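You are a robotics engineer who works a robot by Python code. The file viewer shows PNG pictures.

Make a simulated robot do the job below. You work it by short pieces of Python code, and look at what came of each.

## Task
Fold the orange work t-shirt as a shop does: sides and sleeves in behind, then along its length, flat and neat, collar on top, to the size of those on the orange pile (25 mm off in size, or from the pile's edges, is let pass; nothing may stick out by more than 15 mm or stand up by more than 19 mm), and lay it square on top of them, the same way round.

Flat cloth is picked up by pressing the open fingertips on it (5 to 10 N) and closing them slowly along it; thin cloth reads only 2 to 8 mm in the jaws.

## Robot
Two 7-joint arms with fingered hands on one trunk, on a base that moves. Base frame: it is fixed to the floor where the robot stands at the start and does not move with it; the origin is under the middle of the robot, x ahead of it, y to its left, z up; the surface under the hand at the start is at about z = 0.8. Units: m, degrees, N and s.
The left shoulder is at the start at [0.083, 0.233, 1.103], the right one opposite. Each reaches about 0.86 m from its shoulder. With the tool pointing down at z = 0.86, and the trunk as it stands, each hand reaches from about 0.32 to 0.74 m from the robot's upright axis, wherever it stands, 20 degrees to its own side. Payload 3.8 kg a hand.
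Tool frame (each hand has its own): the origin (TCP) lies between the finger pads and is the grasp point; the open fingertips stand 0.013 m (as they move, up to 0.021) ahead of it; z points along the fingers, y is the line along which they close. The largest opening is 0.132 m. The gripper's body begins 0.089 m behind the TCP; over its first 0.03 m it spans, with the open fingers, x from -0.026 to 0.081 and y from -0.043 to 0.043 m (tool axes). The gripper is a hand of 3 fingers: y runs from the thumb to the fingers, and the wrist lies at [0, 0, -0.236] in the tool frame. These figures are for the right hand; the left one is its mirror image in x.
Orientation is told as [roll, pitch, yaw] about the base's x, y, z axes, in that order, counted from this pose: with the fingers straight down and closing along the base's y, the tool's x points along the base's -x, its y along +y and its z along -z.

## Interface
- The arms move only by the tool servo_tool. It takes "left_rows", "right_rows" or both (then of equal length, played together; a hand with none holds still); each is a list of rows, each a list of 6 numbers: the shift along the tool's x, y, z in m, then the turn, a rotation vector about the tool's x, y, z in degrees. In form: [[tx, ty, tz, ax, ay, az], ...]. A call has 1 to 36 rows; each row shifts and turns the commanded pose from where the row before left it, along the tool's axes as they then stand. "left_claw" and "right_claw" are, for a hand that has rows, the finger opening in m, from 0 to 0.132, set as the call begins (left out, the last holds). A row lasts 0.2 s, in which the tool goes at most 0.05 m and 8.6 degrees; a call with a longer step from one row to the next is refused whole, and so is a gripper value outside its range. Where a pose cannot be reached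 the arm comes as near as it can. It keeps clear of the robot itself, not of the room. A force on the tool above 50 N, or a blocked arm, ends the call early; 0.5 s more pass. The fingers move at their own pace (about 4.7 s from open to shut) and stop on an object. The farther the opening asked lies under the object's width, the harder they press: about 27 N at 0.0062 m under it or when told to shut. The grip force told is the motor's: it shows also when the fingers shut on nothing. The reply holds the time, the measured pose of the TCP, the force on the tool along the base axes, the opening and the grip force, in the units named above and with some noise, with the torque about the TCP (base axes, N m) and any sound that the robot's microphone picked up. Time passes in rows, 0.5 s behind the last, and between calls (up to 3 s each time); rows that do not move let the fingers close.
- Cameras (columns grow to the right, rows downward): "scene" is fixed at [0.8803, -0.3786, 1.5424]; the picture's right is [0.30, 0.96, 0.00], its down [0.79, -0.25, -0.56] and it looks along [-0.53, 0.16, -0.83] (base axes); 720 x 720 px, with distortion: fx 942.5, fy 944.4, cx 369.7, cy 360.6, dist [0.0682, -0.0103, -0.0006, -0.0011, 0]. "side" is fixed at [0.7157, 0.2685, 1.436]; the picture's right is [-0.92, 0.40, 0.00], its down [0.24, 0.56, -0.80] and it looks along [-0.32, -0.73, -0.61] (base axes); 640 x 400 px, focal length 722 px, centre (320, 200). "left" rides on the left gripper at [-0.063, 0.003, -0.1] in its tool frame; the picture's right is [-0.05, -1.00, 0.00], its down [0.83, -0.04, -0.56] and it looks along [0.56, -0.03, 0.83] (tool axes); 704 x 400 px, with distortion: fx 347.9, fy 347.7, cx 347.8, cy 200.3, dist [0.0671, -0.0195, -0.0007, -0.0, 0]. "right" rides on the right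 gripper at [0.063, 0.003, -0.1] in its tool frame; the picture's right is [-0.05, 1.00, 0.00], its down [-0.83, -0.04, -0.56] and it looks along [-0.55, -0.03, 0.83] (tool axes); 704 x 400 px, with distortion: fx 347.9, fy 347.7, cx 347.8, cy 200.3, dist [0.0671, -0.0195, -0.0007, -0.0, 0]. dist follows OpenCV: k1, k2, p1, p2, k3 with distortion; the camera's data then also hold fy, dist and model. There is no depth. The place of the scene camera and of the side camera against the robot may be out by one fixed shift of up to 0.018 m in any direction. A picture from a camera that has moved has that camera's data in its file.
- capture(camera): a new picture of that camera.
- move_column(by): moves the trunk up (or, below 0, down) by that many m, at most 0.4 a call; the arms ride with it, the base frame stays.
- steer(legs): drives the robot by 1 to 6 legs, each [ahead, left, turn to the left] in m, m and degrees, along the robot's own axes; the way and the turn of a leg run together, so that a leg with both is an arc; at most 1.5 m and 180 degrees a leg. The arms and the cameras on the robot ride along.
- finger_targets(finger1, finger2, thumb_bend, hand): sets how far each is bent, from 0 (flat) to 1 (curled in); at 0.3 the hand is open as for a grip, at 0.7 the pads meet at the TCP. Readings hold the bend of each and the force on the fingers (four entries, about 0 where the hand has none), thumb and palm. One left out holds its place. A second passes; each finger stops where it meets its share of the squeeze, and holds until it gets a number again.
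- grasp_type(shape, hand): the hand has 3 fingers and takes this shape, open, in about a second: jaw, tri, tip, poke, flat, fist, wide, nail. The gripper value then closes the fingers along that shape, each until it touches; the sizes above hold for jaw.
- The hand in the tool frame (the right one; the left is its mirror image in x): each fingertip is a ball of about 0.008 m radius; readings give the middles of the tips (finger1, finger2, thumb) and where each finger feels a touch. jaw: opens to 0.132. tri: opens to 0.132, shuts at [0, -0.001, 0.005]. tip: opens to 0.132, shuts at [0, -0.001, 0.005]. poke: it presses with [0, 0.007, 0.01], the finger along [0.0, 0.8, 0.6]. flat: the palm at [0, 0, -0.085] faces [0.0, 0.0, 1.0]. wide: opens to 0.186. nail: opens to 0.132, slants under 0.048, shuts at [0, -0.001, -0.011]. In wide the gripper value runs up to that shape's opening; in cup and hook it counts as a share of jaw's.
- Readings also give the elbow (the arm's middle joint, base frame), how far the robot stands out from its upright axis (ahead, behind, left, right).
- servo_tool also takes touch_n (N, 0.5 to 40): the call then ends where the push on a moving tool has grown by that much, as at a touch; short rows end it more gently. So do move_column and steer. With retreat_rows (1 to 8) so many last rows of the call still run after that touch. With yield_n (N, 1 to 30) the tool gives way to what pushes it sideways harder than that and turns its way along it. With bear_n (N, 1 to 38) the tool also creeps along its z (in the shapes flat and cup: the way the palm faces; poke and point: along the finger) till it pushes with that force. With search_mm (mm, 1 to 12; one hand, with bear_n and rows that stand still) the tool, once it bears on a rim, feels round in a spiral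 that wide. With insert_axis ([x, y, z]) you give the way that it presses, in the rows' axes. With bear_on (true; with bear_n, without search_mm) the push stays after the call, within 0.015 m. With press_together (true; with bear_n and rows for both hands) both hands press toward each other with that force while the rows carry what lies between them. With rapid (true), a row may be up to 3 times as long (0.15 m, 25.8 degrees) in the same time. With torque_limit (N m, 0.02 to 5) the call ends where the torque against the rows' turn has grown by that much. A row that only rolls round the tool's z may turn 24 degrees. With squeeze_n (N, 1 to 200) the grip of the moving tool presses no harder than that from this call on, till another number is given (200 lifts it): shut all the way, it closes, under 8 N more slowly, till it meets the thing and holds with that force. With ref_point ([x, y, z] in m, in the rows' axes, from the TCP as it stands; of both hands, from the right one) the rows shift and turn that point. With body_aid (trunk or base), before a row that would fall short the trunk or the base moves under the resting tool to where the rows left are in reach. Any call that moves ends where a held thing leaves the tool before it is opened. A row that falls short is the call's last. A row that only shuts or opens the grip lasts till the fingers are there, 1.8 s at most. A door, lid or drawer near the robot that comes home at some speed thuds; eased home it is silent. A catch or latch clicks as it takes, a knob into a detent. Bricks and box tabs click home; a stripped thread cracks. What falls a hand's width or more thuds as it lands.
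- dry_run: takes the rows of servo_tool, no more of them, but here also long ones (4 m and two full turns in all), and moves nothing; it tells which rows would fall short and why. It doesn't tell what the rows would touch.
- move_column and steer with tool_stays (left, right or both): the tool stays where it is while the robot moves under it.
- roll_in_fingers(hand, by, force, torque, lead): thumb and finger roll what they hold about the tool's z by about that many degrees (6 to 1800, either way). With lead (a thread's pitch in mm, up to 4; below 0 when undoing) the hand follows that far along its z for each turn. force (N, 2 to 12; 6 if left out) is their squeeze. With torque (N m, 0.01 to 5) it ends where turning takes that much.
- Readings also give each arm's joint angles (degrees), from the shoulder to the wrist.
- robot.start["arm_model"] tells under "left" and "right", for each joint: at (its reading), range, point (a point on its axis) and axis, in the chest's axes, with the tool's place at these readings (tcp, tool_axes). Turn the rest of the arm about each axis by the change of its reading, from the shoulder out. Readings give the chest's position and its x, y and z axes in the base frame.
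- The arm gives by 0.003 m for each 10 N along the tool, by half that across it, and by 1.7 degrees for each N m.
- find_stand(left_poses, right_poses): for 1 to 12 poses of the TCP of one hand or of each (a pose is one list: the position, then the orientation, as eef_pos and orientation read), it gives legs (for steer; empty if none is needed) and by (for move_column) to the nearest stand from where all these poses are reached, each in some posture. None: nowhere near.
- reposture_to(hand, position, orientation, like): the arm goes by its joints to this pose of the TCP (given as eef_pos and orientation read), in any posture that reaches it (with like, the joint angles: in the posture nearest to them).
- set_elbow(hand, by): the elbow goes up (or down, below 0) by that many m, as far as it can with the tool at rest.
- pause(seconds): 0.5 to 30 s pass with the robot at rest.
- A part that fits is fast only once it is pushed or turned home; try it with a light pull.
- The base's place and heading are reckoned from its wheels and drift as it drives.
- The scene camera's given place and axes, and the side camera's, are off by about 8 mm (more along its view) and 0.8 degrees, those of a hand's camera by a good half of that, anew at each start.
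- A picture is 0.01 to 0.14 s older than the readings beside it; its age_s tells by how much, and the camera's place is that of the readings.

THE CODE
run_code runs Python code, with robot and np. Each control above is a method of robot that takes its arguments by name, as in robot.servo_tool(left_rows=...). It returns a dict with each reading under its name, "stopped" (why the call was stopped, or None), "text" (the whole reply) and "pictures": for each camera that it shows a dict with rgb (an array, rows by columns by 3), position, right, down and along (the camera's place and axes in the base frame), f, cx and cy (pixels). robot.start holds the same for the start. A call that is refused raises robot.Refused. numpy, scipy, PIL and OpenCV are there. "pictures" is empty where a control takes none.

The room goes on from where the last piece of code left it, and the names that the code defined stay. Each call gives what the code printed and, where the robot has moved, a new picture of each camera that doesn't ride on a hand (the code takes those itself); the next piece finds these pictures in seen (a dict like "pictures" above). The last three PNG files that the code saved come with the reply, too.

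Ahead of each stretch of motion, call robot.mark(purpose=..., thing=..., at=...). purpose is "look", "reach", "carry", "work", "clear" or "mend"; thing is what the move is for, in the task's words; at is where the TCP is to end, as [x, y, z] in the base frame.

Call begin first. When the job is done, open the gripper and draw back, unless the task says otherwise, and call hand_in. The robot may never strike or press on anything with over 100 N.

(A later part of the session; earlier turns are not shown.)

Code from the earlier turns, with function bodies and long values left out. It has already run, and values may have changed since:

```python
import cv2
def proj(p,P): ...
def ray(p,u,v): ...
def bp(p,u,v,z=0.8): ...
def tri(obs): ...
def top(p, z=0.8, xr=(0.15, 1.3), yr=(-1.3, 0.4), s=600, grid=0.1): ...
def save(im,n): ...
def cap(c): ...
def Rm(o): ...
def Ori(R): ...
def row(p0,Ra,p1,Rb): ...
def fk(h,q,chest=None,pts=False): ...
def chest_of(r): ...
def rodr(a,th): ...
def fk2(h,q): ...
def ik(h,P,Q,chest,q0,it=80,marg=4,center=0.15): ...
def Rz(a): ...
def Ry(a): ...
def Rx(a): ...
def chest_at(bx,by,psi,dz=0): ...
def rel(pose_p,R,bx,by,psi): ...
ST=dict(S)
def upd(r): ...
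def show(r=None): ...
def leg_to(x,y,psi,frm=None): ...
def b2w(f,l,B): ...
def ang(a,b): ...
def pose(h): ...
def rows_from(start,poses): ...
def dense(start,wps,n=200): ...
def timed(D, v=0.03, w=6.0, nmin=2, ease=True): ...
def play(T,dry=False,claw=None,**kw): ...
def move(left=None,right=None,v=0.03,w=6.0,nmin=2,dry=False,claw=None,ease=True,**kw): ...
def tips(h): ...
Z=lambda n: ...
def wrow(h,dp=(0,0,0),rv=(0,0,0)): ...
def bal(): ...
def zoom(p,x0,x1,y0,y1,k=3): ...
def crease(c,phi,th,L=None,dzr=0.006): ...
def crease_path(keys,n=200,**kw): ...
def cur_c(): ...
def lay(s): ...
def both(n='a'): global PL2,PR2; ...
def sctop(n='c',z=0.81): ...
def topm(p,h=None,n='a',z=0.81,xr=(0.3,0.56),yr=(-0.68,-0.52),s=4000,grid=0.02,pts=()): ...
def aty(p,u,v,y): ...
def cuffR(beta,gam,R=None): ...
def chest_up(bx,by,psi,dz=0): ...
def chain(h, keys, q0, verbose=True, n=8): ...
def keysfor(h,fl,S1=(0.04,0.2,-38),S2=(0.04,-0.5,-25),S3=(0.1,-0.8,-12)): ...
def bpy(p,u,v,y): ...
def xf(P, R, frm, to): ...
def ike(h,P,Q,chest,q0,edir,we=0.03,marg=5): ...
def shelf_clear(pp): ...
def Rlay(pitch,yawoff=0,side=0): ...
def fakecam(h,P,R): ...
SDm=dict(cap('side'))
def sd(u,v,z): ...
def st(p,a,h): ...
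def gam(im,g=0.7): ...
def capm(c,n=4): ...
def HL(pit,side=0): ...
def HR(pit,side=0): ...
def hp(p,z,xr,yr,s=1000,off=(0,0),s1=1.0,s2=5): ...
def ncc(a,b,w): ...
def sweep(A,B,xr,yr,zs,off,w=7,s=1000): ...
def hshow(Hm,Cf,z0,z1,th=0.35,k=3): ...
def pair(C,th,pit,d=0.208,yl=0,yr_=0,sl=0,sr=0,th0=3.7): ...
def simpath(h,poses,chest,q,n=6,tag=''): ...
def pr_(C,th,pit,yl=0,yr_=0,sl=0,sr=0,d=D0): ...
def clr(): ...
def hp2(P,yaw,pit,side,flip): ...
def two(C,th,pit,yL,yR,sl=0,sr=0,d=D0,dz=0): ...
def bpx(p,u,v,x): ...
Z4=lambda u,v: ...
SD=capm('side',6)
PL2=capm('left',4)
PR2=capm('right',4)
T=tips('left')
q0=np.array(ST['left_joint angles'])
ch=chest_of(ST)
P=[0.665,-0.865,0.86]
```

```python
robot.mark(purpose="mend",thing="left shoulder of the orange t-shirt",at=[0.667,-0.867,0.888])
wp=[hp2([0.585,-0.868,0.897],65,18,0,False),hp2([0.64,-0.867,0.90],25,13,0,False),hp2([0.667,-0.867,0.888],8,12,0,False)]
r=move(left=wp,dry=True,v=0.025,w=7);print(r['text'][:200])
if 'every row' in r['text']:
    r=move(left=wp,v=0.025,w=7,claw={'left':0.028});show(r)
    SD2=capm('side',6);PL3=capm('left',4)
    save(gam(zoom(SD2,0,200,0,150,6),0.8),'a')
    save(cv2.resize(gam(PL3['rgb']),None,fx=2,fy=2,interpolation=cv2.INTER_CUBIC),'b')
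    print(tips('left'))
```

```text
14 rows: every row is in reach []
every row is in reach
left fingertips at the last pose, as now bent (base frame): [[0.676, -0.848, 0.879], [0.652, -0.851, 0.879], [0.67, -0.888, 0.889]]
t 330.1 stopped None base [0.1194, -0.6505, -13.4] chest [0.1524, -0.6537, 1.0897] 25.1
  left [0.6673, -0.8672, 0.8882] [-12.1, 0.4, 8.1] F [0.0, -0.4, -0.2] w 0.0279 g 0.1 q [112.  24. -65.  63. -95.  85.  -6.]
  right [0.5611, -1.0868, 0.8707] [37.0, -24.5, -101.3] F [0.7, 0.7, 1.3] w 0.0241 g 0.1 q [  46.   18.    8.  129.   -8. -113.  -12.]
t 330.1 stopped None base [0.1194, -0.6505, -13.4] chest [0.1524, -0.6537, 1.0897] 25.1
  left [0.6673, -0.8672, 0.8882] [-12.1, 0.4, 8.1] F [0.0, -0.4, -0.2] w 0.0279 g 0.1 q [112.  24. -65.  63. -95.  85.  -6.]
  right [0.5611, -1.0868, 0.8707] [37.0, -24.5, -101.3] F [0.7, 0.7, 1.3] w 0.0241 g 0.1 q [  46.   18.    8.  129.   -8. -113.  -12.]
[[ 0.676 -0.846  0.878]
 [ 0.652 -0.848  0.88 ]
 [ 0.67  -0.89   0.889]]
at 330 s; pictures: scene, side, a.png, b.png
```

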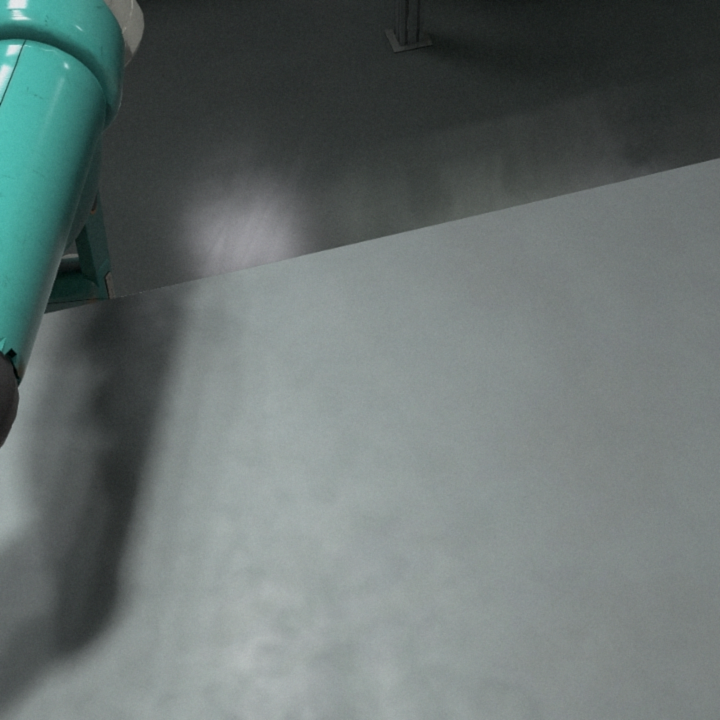

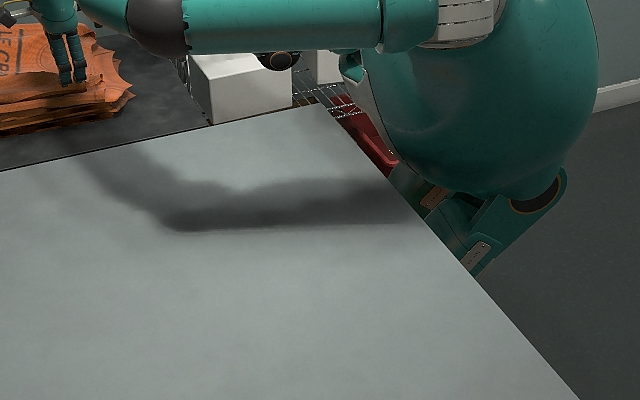

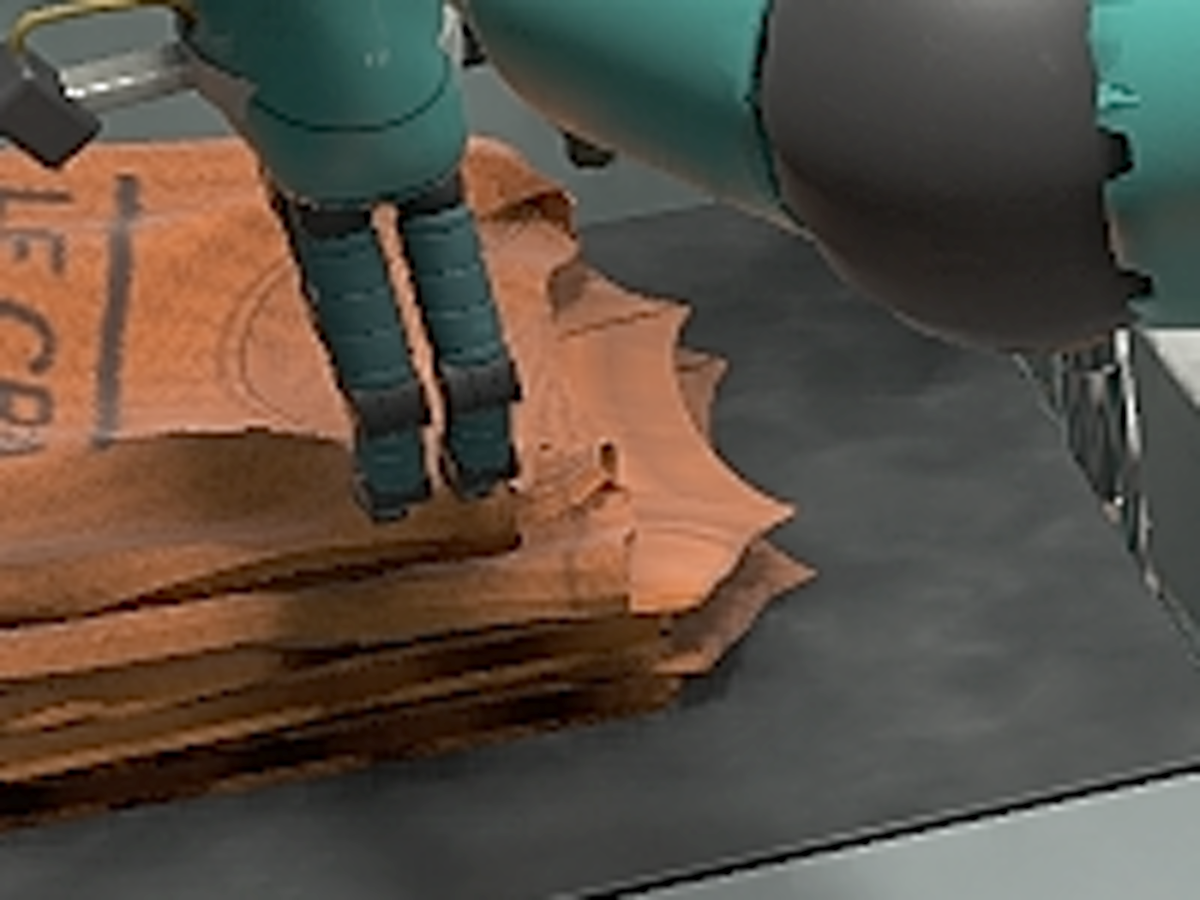

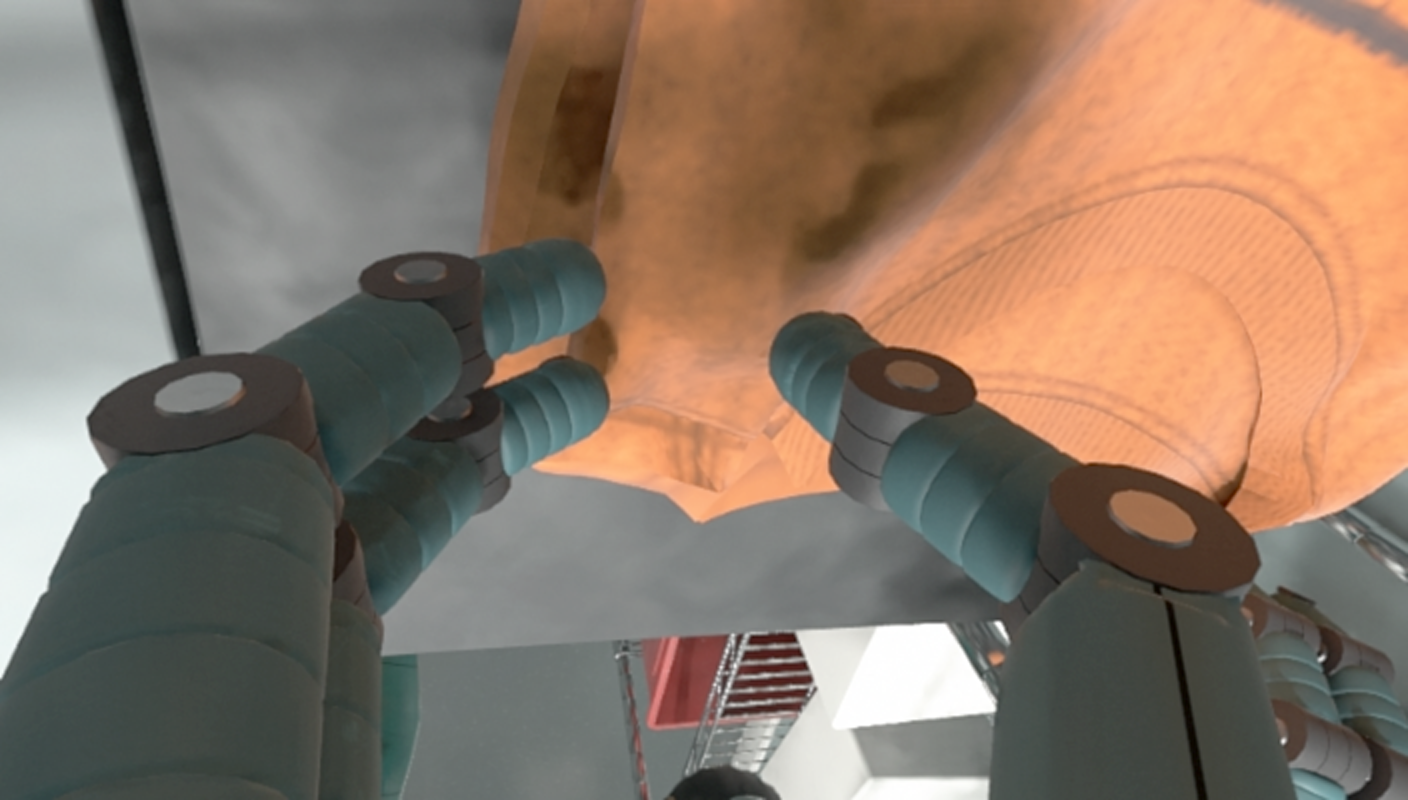

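```python
print(PL3['position'])
print('mouth top',tri([(PL2,1078/2,235/2),(PL3,645/2,402/2)]))
for z in (0.85,0.86,0.87):
    print(z,[np.round(bp(PL3,u/2,v/2,z),3).tolist() for u,v in [(640,20),(612,140),(595,235),(575,335),(487,200)]])
a=topm(PL3,'left','c',z=0.86,xr=(0.57,0.76),yr=(-1.0,-0.81),s=3600,grid=0.02)
b=topm(PL2,'left','c',z=0.86,xr=(0.57,0.76),yr=(-1.0,-0.81),s=3600,grid=0.02)
save(np.hstack([a,b]),'c')
zs=np.arange(0.835,0.885,0.001)
Hm,Cf=sweep(PL2,PL3,(0.60,0.76),(-1.08,-0.81),zs,np.zeros(3))
save(hshow(Hm,Cf,0.835,0.885,k=4),'b')
print(proj(SD2,np.array(tips('left')))*6)
```

```text
[ 0.727 -0.835  0.986]
mouth top (array([ 0.649, -0.861,  0.866]), [np.float64(0.0045964675750099085), np.float64(0.004596467575010169)])
0.85 [[0.715, -0.857, 0.85], [0.695, -0.854, 0.85], [0.677, -0.853, 0.85], [0.654, -0.852, 0.85], [0.681, -0.833, 0.85]]
0.86 [[0.716, -0.855, 0.86], [0.697, -0.853, 0.86], [0.68, -0.852, 0.86], [0.659, -0.85, 0.86], [0.684, -0.833, 0.86]]
0.87 [[0.717, -0.854, 0.87], [0.7, -0.852, 0.87], [0.684, -0.851, 0.87], [0.664, -0.849, 0.87], [0.688, -0.833, 0.87]]
[[389.849 512.075]
 [476.762 482.794]
 [379.839 400.104]]
at 330 s; pictures: c.png, b.png
```

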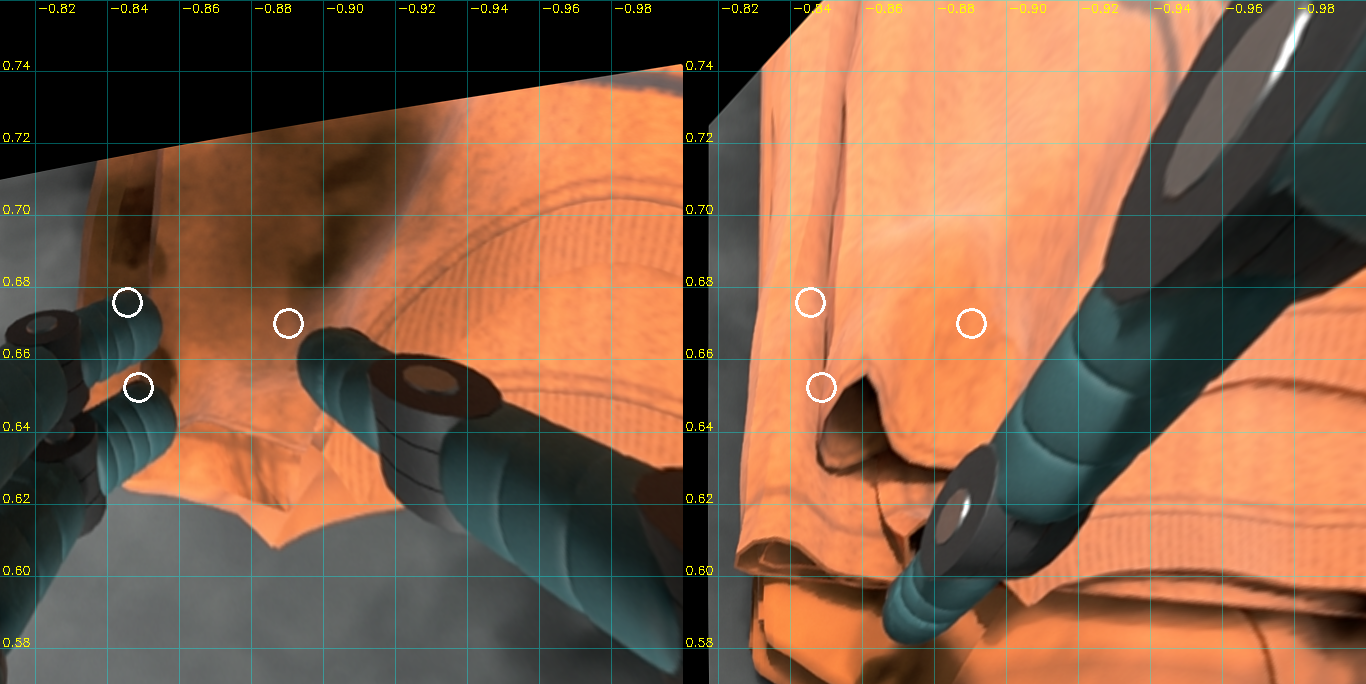

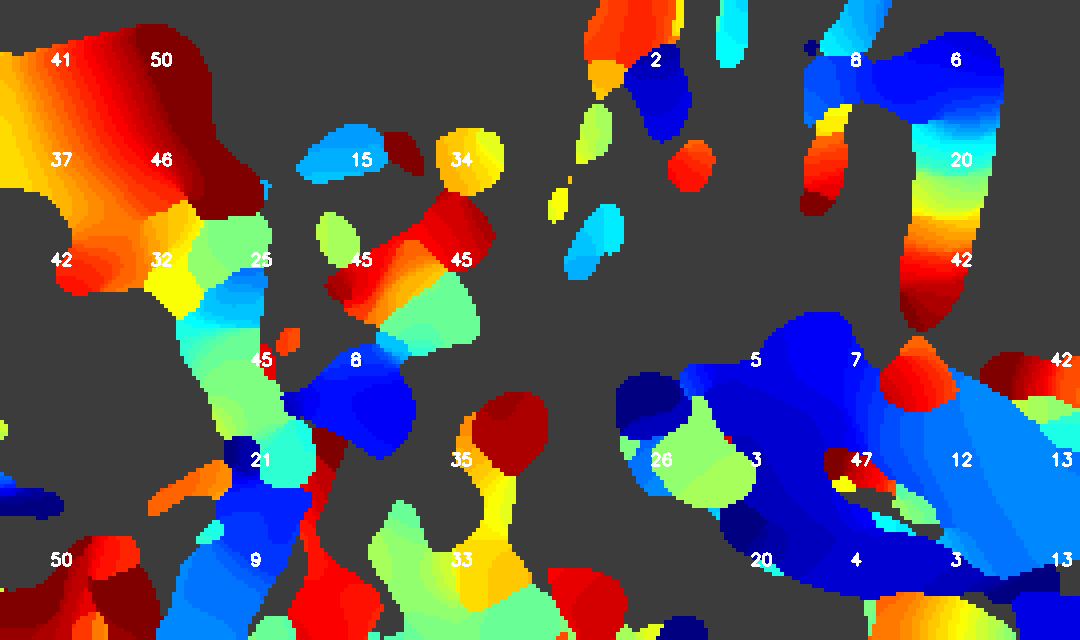

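```python
robot.mark(purpose="mend",thing="left shoulder of the orange t-shirt",at=[0.667,-0.861,0.865])
wp=[hp2([0.667,-0.861,0.878],5,12,0,False),hp2([0.667,-0.861,0.865],4,12,0,False)]
r=move(left=wp,v=0.008,w=3);show(r)
SD3=capm('side',6);PL4=capm('left',4)
save(gam(zoom(SD3,0,200,0,150,6),0.7),'a')
save(cv2.resize(gam(PL4['rgb']),None,fx=2,fy=2,interpolation=cv2.INTER_CUBIC),'b')
print(tips('left'))
```

```text
t 331.6 stopped None base [0.1194, -0.6505, -13.4] chest [0.1524, -0.6538, 1.0897] 25.1
  left [0.6668, -0.8605, 0.8649] [-11.9, -0.1, 4.2] F [0.1, -0.4, 0.1] w 0.0279 g 0.0 q [109.  24. -66.  64. -96.  83. -10.]
  right [0.561, -1.0869, 0.8707] [37.0, -24.5, -101.3] F [0.7, 0.7, 1.2] w 0.0241 g 0.0 q [  46.   18.    8.  129.   -8. -113.  -12.]
t 331.6 stopped None base [0.1194, -0.6505, -13.4] chest [0.1524, -0.6538, 1.0897] 25.1
  left [0.6668, -0.8605, 0.8649] [-11.9, -0.1, 4.2] F [0.1, -0.4, 0.1] w 0.0279 g 0.0 q [109.  24. -66.  64. -96.  83. -10.]
  right [0.561, -1.0869, 0.8707] [37.0, -24.5, -101.3] F [0.7, 0.7, 1.2] w 0.0241 g 0.0 q [  46.   18.    8.  129.   -8. -113.  -12.]
[[ 0.677 -0.839  0.855]
 [ 0.653 -0.841  0.857]
 [ 0.668 -0.884  0.866]]
at 332 s; pictures: scene, side, a.png, b.png
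```

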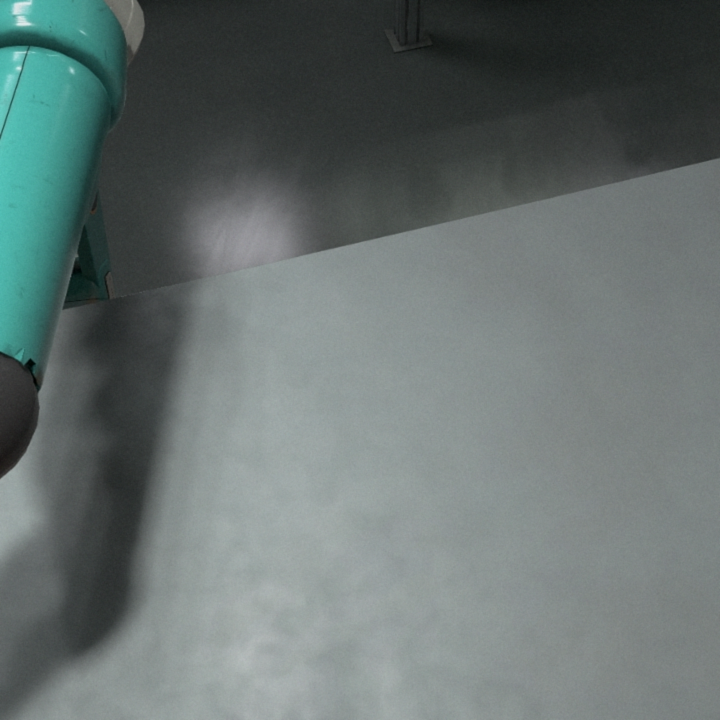

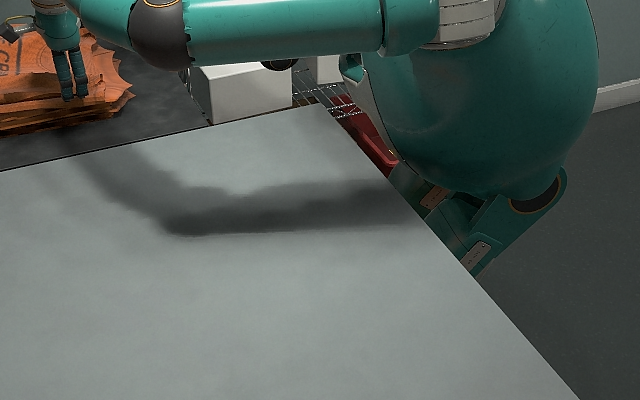

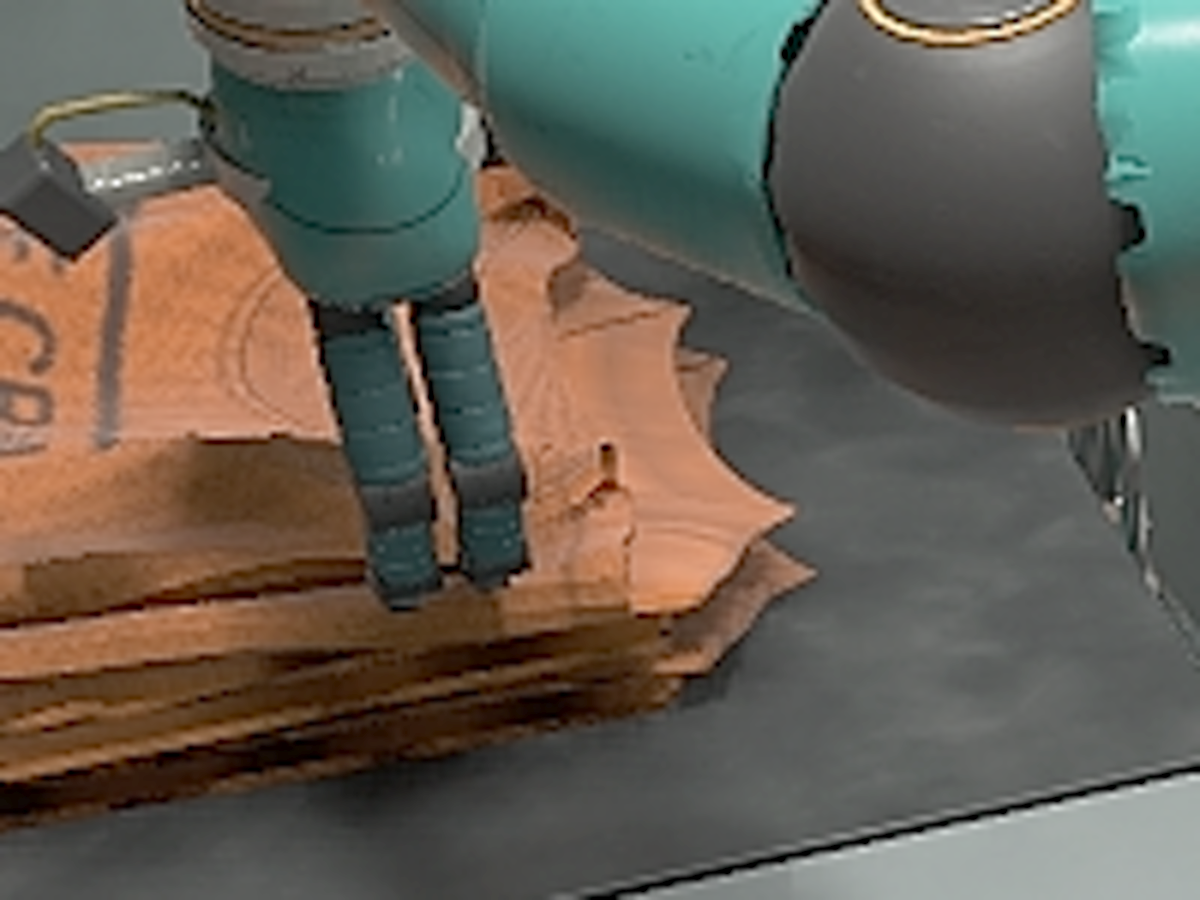

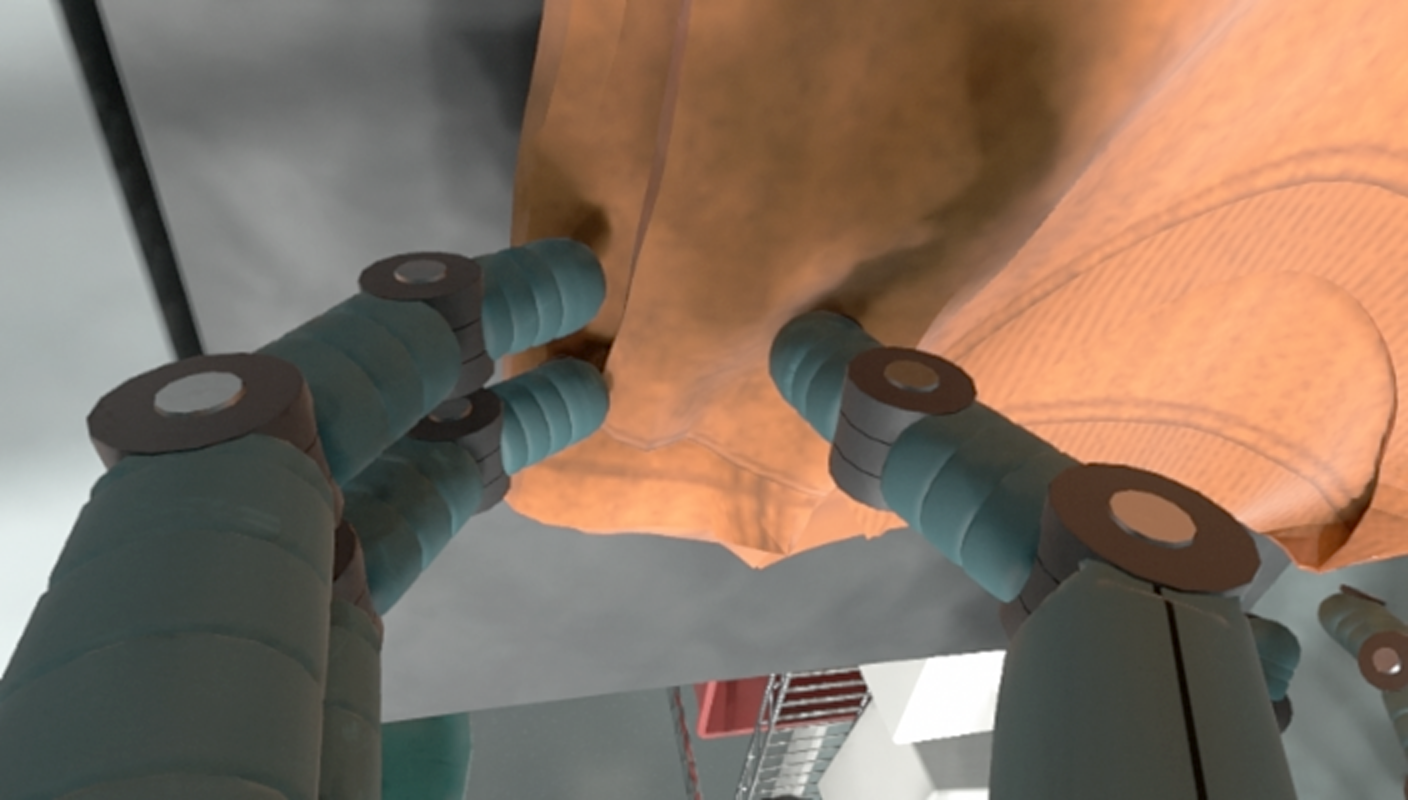

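```python
robot.mark(purpose="mend",thing="left shoulder of the orange t-shirt",at=[0.667,-0.860,0.859])
r=robot.servo_tool(left_rows=[wrow('left',(0,0,-0.002))]*2);upd(r)
r=robot.servo_tool(left_rows=[wrow('left',(0,0.0002,-0.0004))]*5+Z(3),left_claw=0.0,squeeze_n=20);upd(r);show(r)
SD3=capm('side',6);PL5=capm('left',4)
save(gam(zoom(SD3,0,200,0,150,6),0.7),'a')
save(cv2.resize(gam(PL5['rgb']),None,fx=2,fy=2,interpolation=cv2.INTER_CUBIC),'b')
print(tips('left'));print([ (k,v) for k,v in r.items() if k.startswith('left') and ('force' in k or 'touch' in k)])
```

```text
t 335.7 stopped None base [0.1194, -0.6505, -13.4] chest [0.1523, -0.6537, 1.0897] 25.1
  left [0.6668, -0.8599, 0.8592] [-12.0, -0.1, 4.2] F [0.7, 0.2, 1.6] w 0.0 g 19.8 q [109.  24. -66.  64. -96.  83. -10.]
  right [0.5609, -1.0868, 0.8707] [37.0, -24.5, -101.3] F [0.7, 0.7, 1.2] w 0.0241 g 0.1 q [  46.   18.    8.  129.   -8. -113.  -12.]
[[ 0.679 -0.855  0.853]
 [ 0.654 -0.859  0.853]
 [ 0.668 -0.869  0.856]]
[('left_contact_force', [0.7, 0.2, 1.6]), ('left_mean force', [0.4, 0.0, 1.46]), ('left_gripper_force', 19.8), ('left_finger forces', [0.1, 0.0, 0.0, 0.0, 0.0, 0.0])]
at 336 s; pictures: scene, side, a.png, b.png
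```

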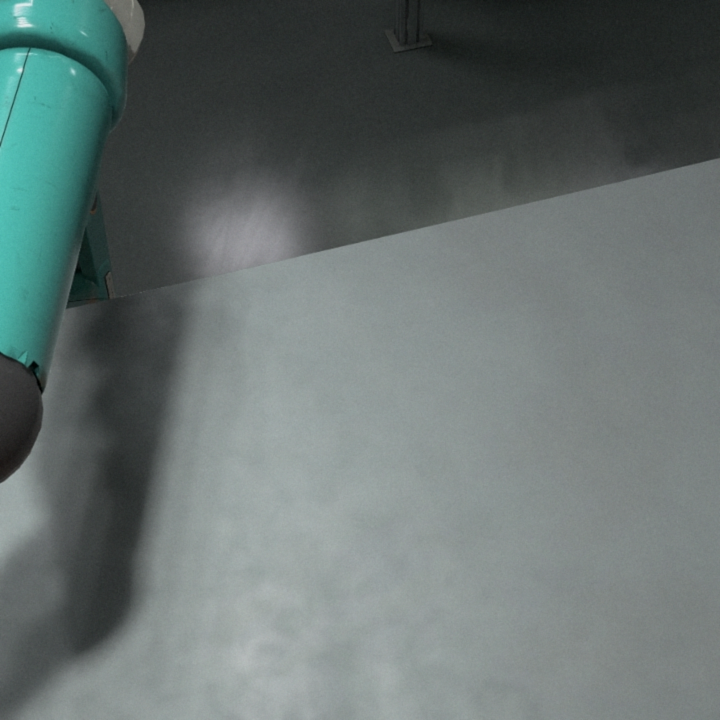

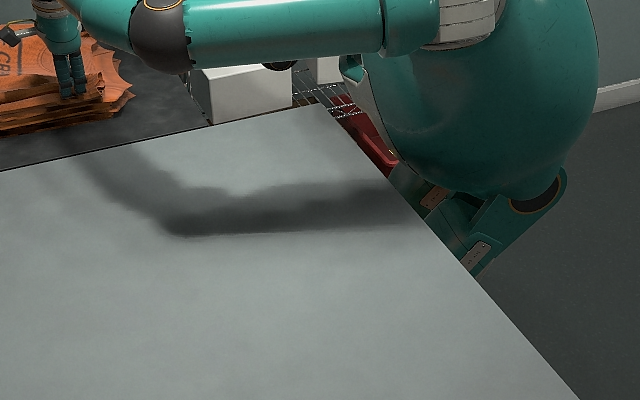

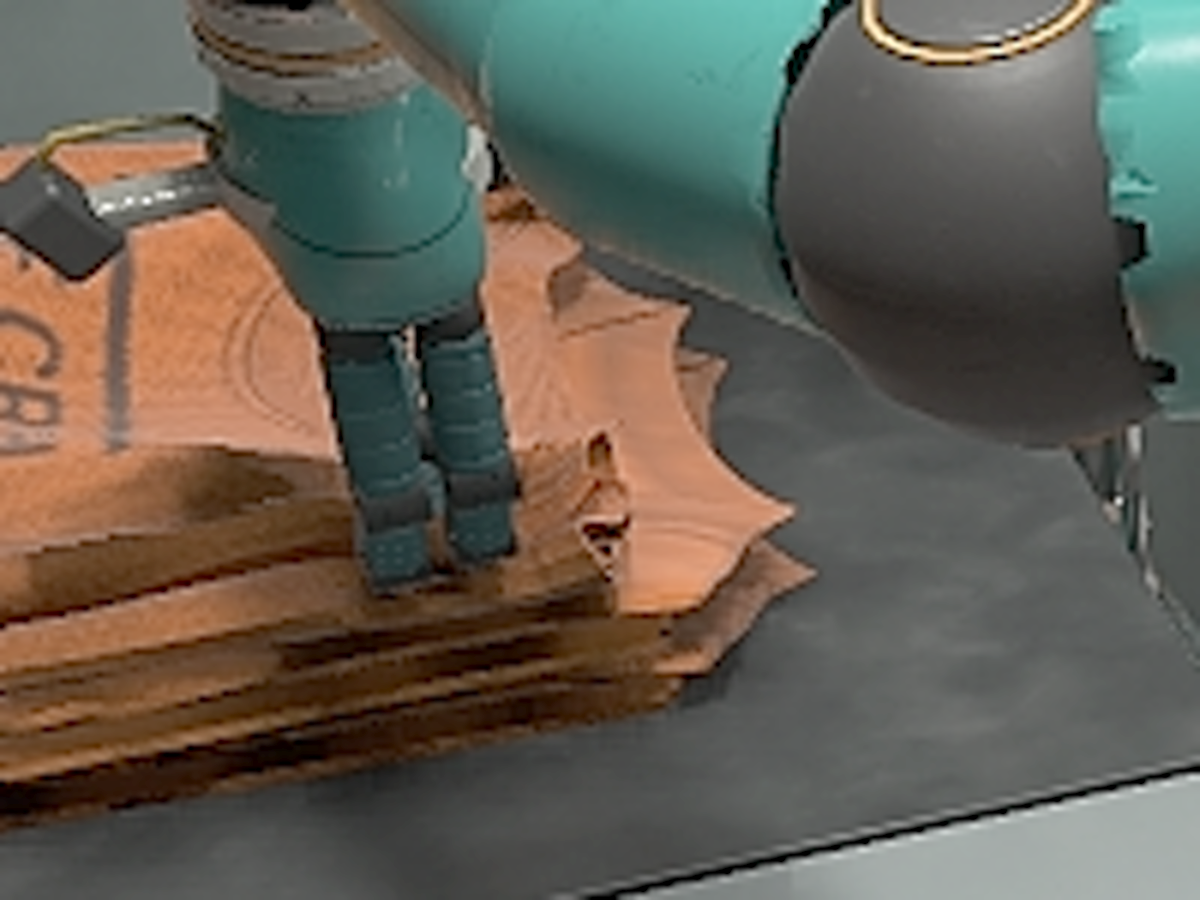

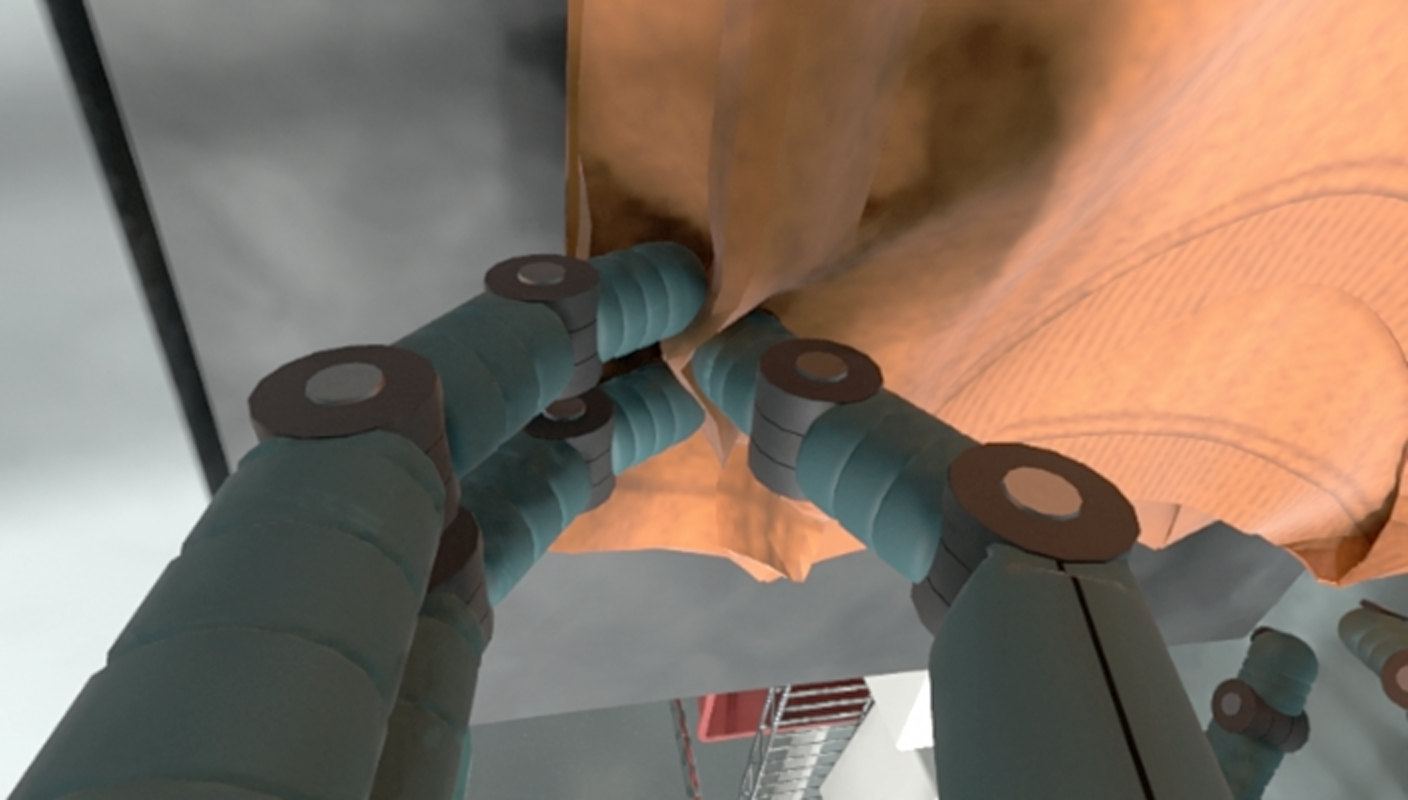

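```python
robot.mark(purpose="work",thing="pull the upper half of the orange t-shirt even with its lower half",at=[0.660,-0.859,0.872])
r=move(left=[hp2([0.666,-0.860,0.867],4,12,0,False),hp2([0.660,-0.859,0.872],4,13,0,False)],v=0.004,w=3);show(r)
SD3=capm('side',6);PL5=capm('left',4)
save(gam(zoom(SD3,0,200,0,150,6),0.7),'a')
save(cv2.resize(gam(PL5['rgb']),None,fx=2,fy=2,interpolation=cv2.INTER_CUBIC),'b')
print(tips('left'));print([ (k,v) for k,v in r.items() if k.startswith('left') and ('force' in k or 'touch' in k)])
```

```text
t 337.3 stopped None base [0.1194, -0.6505, -13.4] chest [0.1524, -0.6538, 1.0897] 25.1
  left [0.6596, -0.8586, 0.8712] [-12.8, 0.1, 3.7] F [0.7, -0.2, -0.4] w 0.0 g 19.7 q [109.  26. -65.  67. -95.  83.  -9.]
  right [0.561, -1.0869, 0.8707] [37.0, -24.5, -101.3] F [0.7, 0.6, 1.2] w 0.0241 g 0.1 q [  46.   18.    8.  129.   -8. -113.  -12.]
t 337.3 stopped None base [0.1194, -0.6505, -13.4] chest [0.1524, -0.6538, 1.0897] 25.1
  left [0.6596, -0.8586, 0.8712] [-12.8, 0.1, 3.7] F [0.7, -0.2, -0.4] w 0.0 g 19.7 q [109.  26. -65.  67. -95.  83.  -9.]
  right [0.561, -1.0869, 0.8707] [37.0, -24.5, -101.3] F [0.7, 0.6, 1.2] w 0.0241 g 0.1 q [  46.   18.    8.  129.   -8. -113.  -12.]
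[[ 0.672 -0.854  0.865]
 [ 0.647 -0.858  0.865]
 [ 0.66  -0.868  0.868]]
[('left_contact_force', [0.7, -0.2, -0.4]), ('left_gripper_force', 19.7), ('left_finger forces', [0.0, 0.0, 0.0, 0.0, 0.0, 0.0])]
at 337 s; pictures: scene, side, a.png, b.png
```

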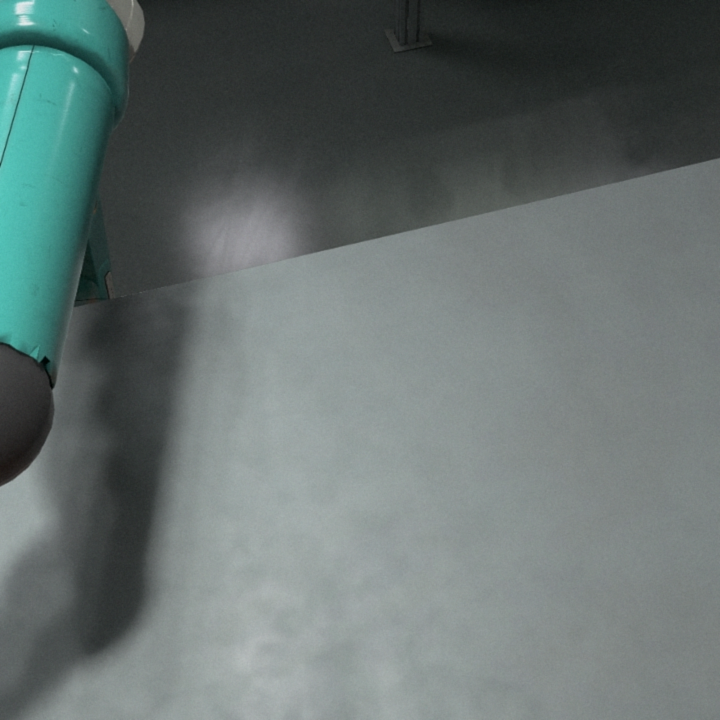

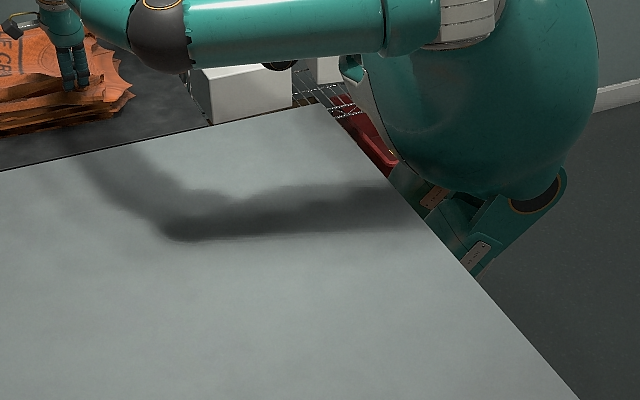

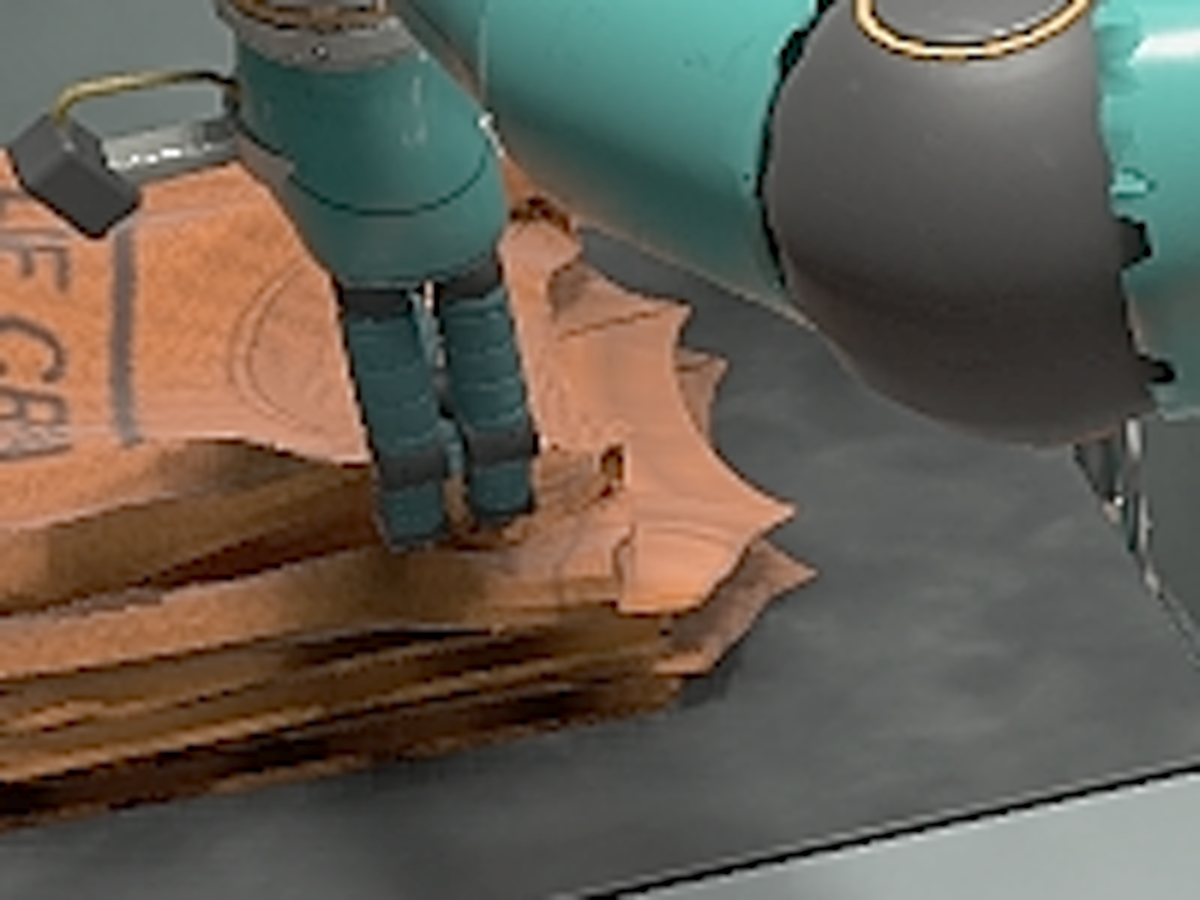

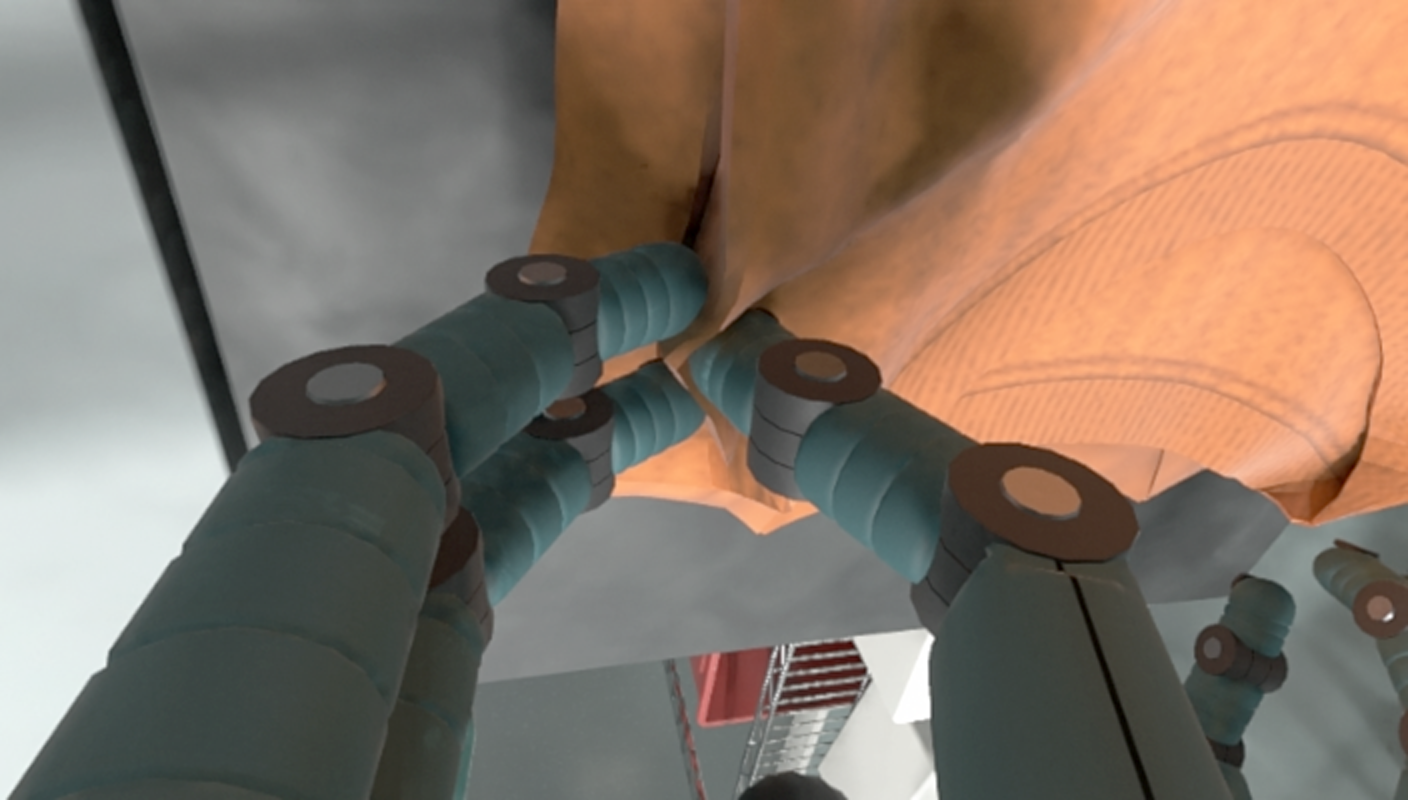

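```python
robot.mark(purpose="work",thing="pull the upper half of the orange t-shirt even with its lower half",at=[0.630,-0.851,0.882])
wp=[hp2([0.652,-0.857,0.881],4,16,0,False),hp2([0.630,-0.851,0.882],4,24,0,False)]
r=move(left=wp,v=0.005,w=3,dry=True);print(r['text'][:60])
r=move(left=wp,v=0.005,w=3);show(r)
SD3=capm('side',6);PL5=capm('left',4);PR3=capm('right',4)
save(gam(zoom(SD3,0,200,0,150,6),0.7),'a')
save(cv2.resize(gam(PL5['rgb']),None,fx=2,fy=2,interpolation=cv2.INTER_CUBIC),'b')
save(cv2.resize(gam(PR3['rgb']),None,fx=2,fy=2,interpolation=cv2.INTER_CUBIC),'c')
```

```text
10 rows: every row is in reach []
every row is in reach
left fingertips at the last pose, as n
t 339.6 stopped None base [0.1194, -0.6505, -13.4] chest [0.1524, -0.6538, 1.0897] 25.1
  left [0.6297, -0.8513, 0.8826] [-24.0, -0.1, 4.0] F [0.7, -0.1, -0.9] w 0.0 g 19.7 q [103.  35. -61.  87. -98.  75.  -0.]
  right [0.561, -1.0869, 0.8707] [37.0, -24.4, -101.3] F [0.7, 0.6, 1.2] w 0.0241 g 0.1 q [  46.   18.    8.  129.   -8. -113.  -12.]
t 339.6 stopped None base [0.1194, -0.6505, -13.4] chest [0.1524, -0.6538, 1.0897] 25.1
  left [0.6297, -0.8513, 0.8826] [-24.0, -0.1, 4.0] F [0.7, -0.1, -0.9] w 0.0 g 19.7 q [103.  35. -61.  87. -98.  75.  -0.]
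  right [0.561, -1.0869, 0.8707] [37.0, -24.4, -101.3] F [0.7, 0.6, 1.2] w 0.0241 g 0.1 q [  46.   18.    8.  129.   -8. -113.  -12.]
at 341 s; pictures: scene, side, a.png, b.png, c.png
```

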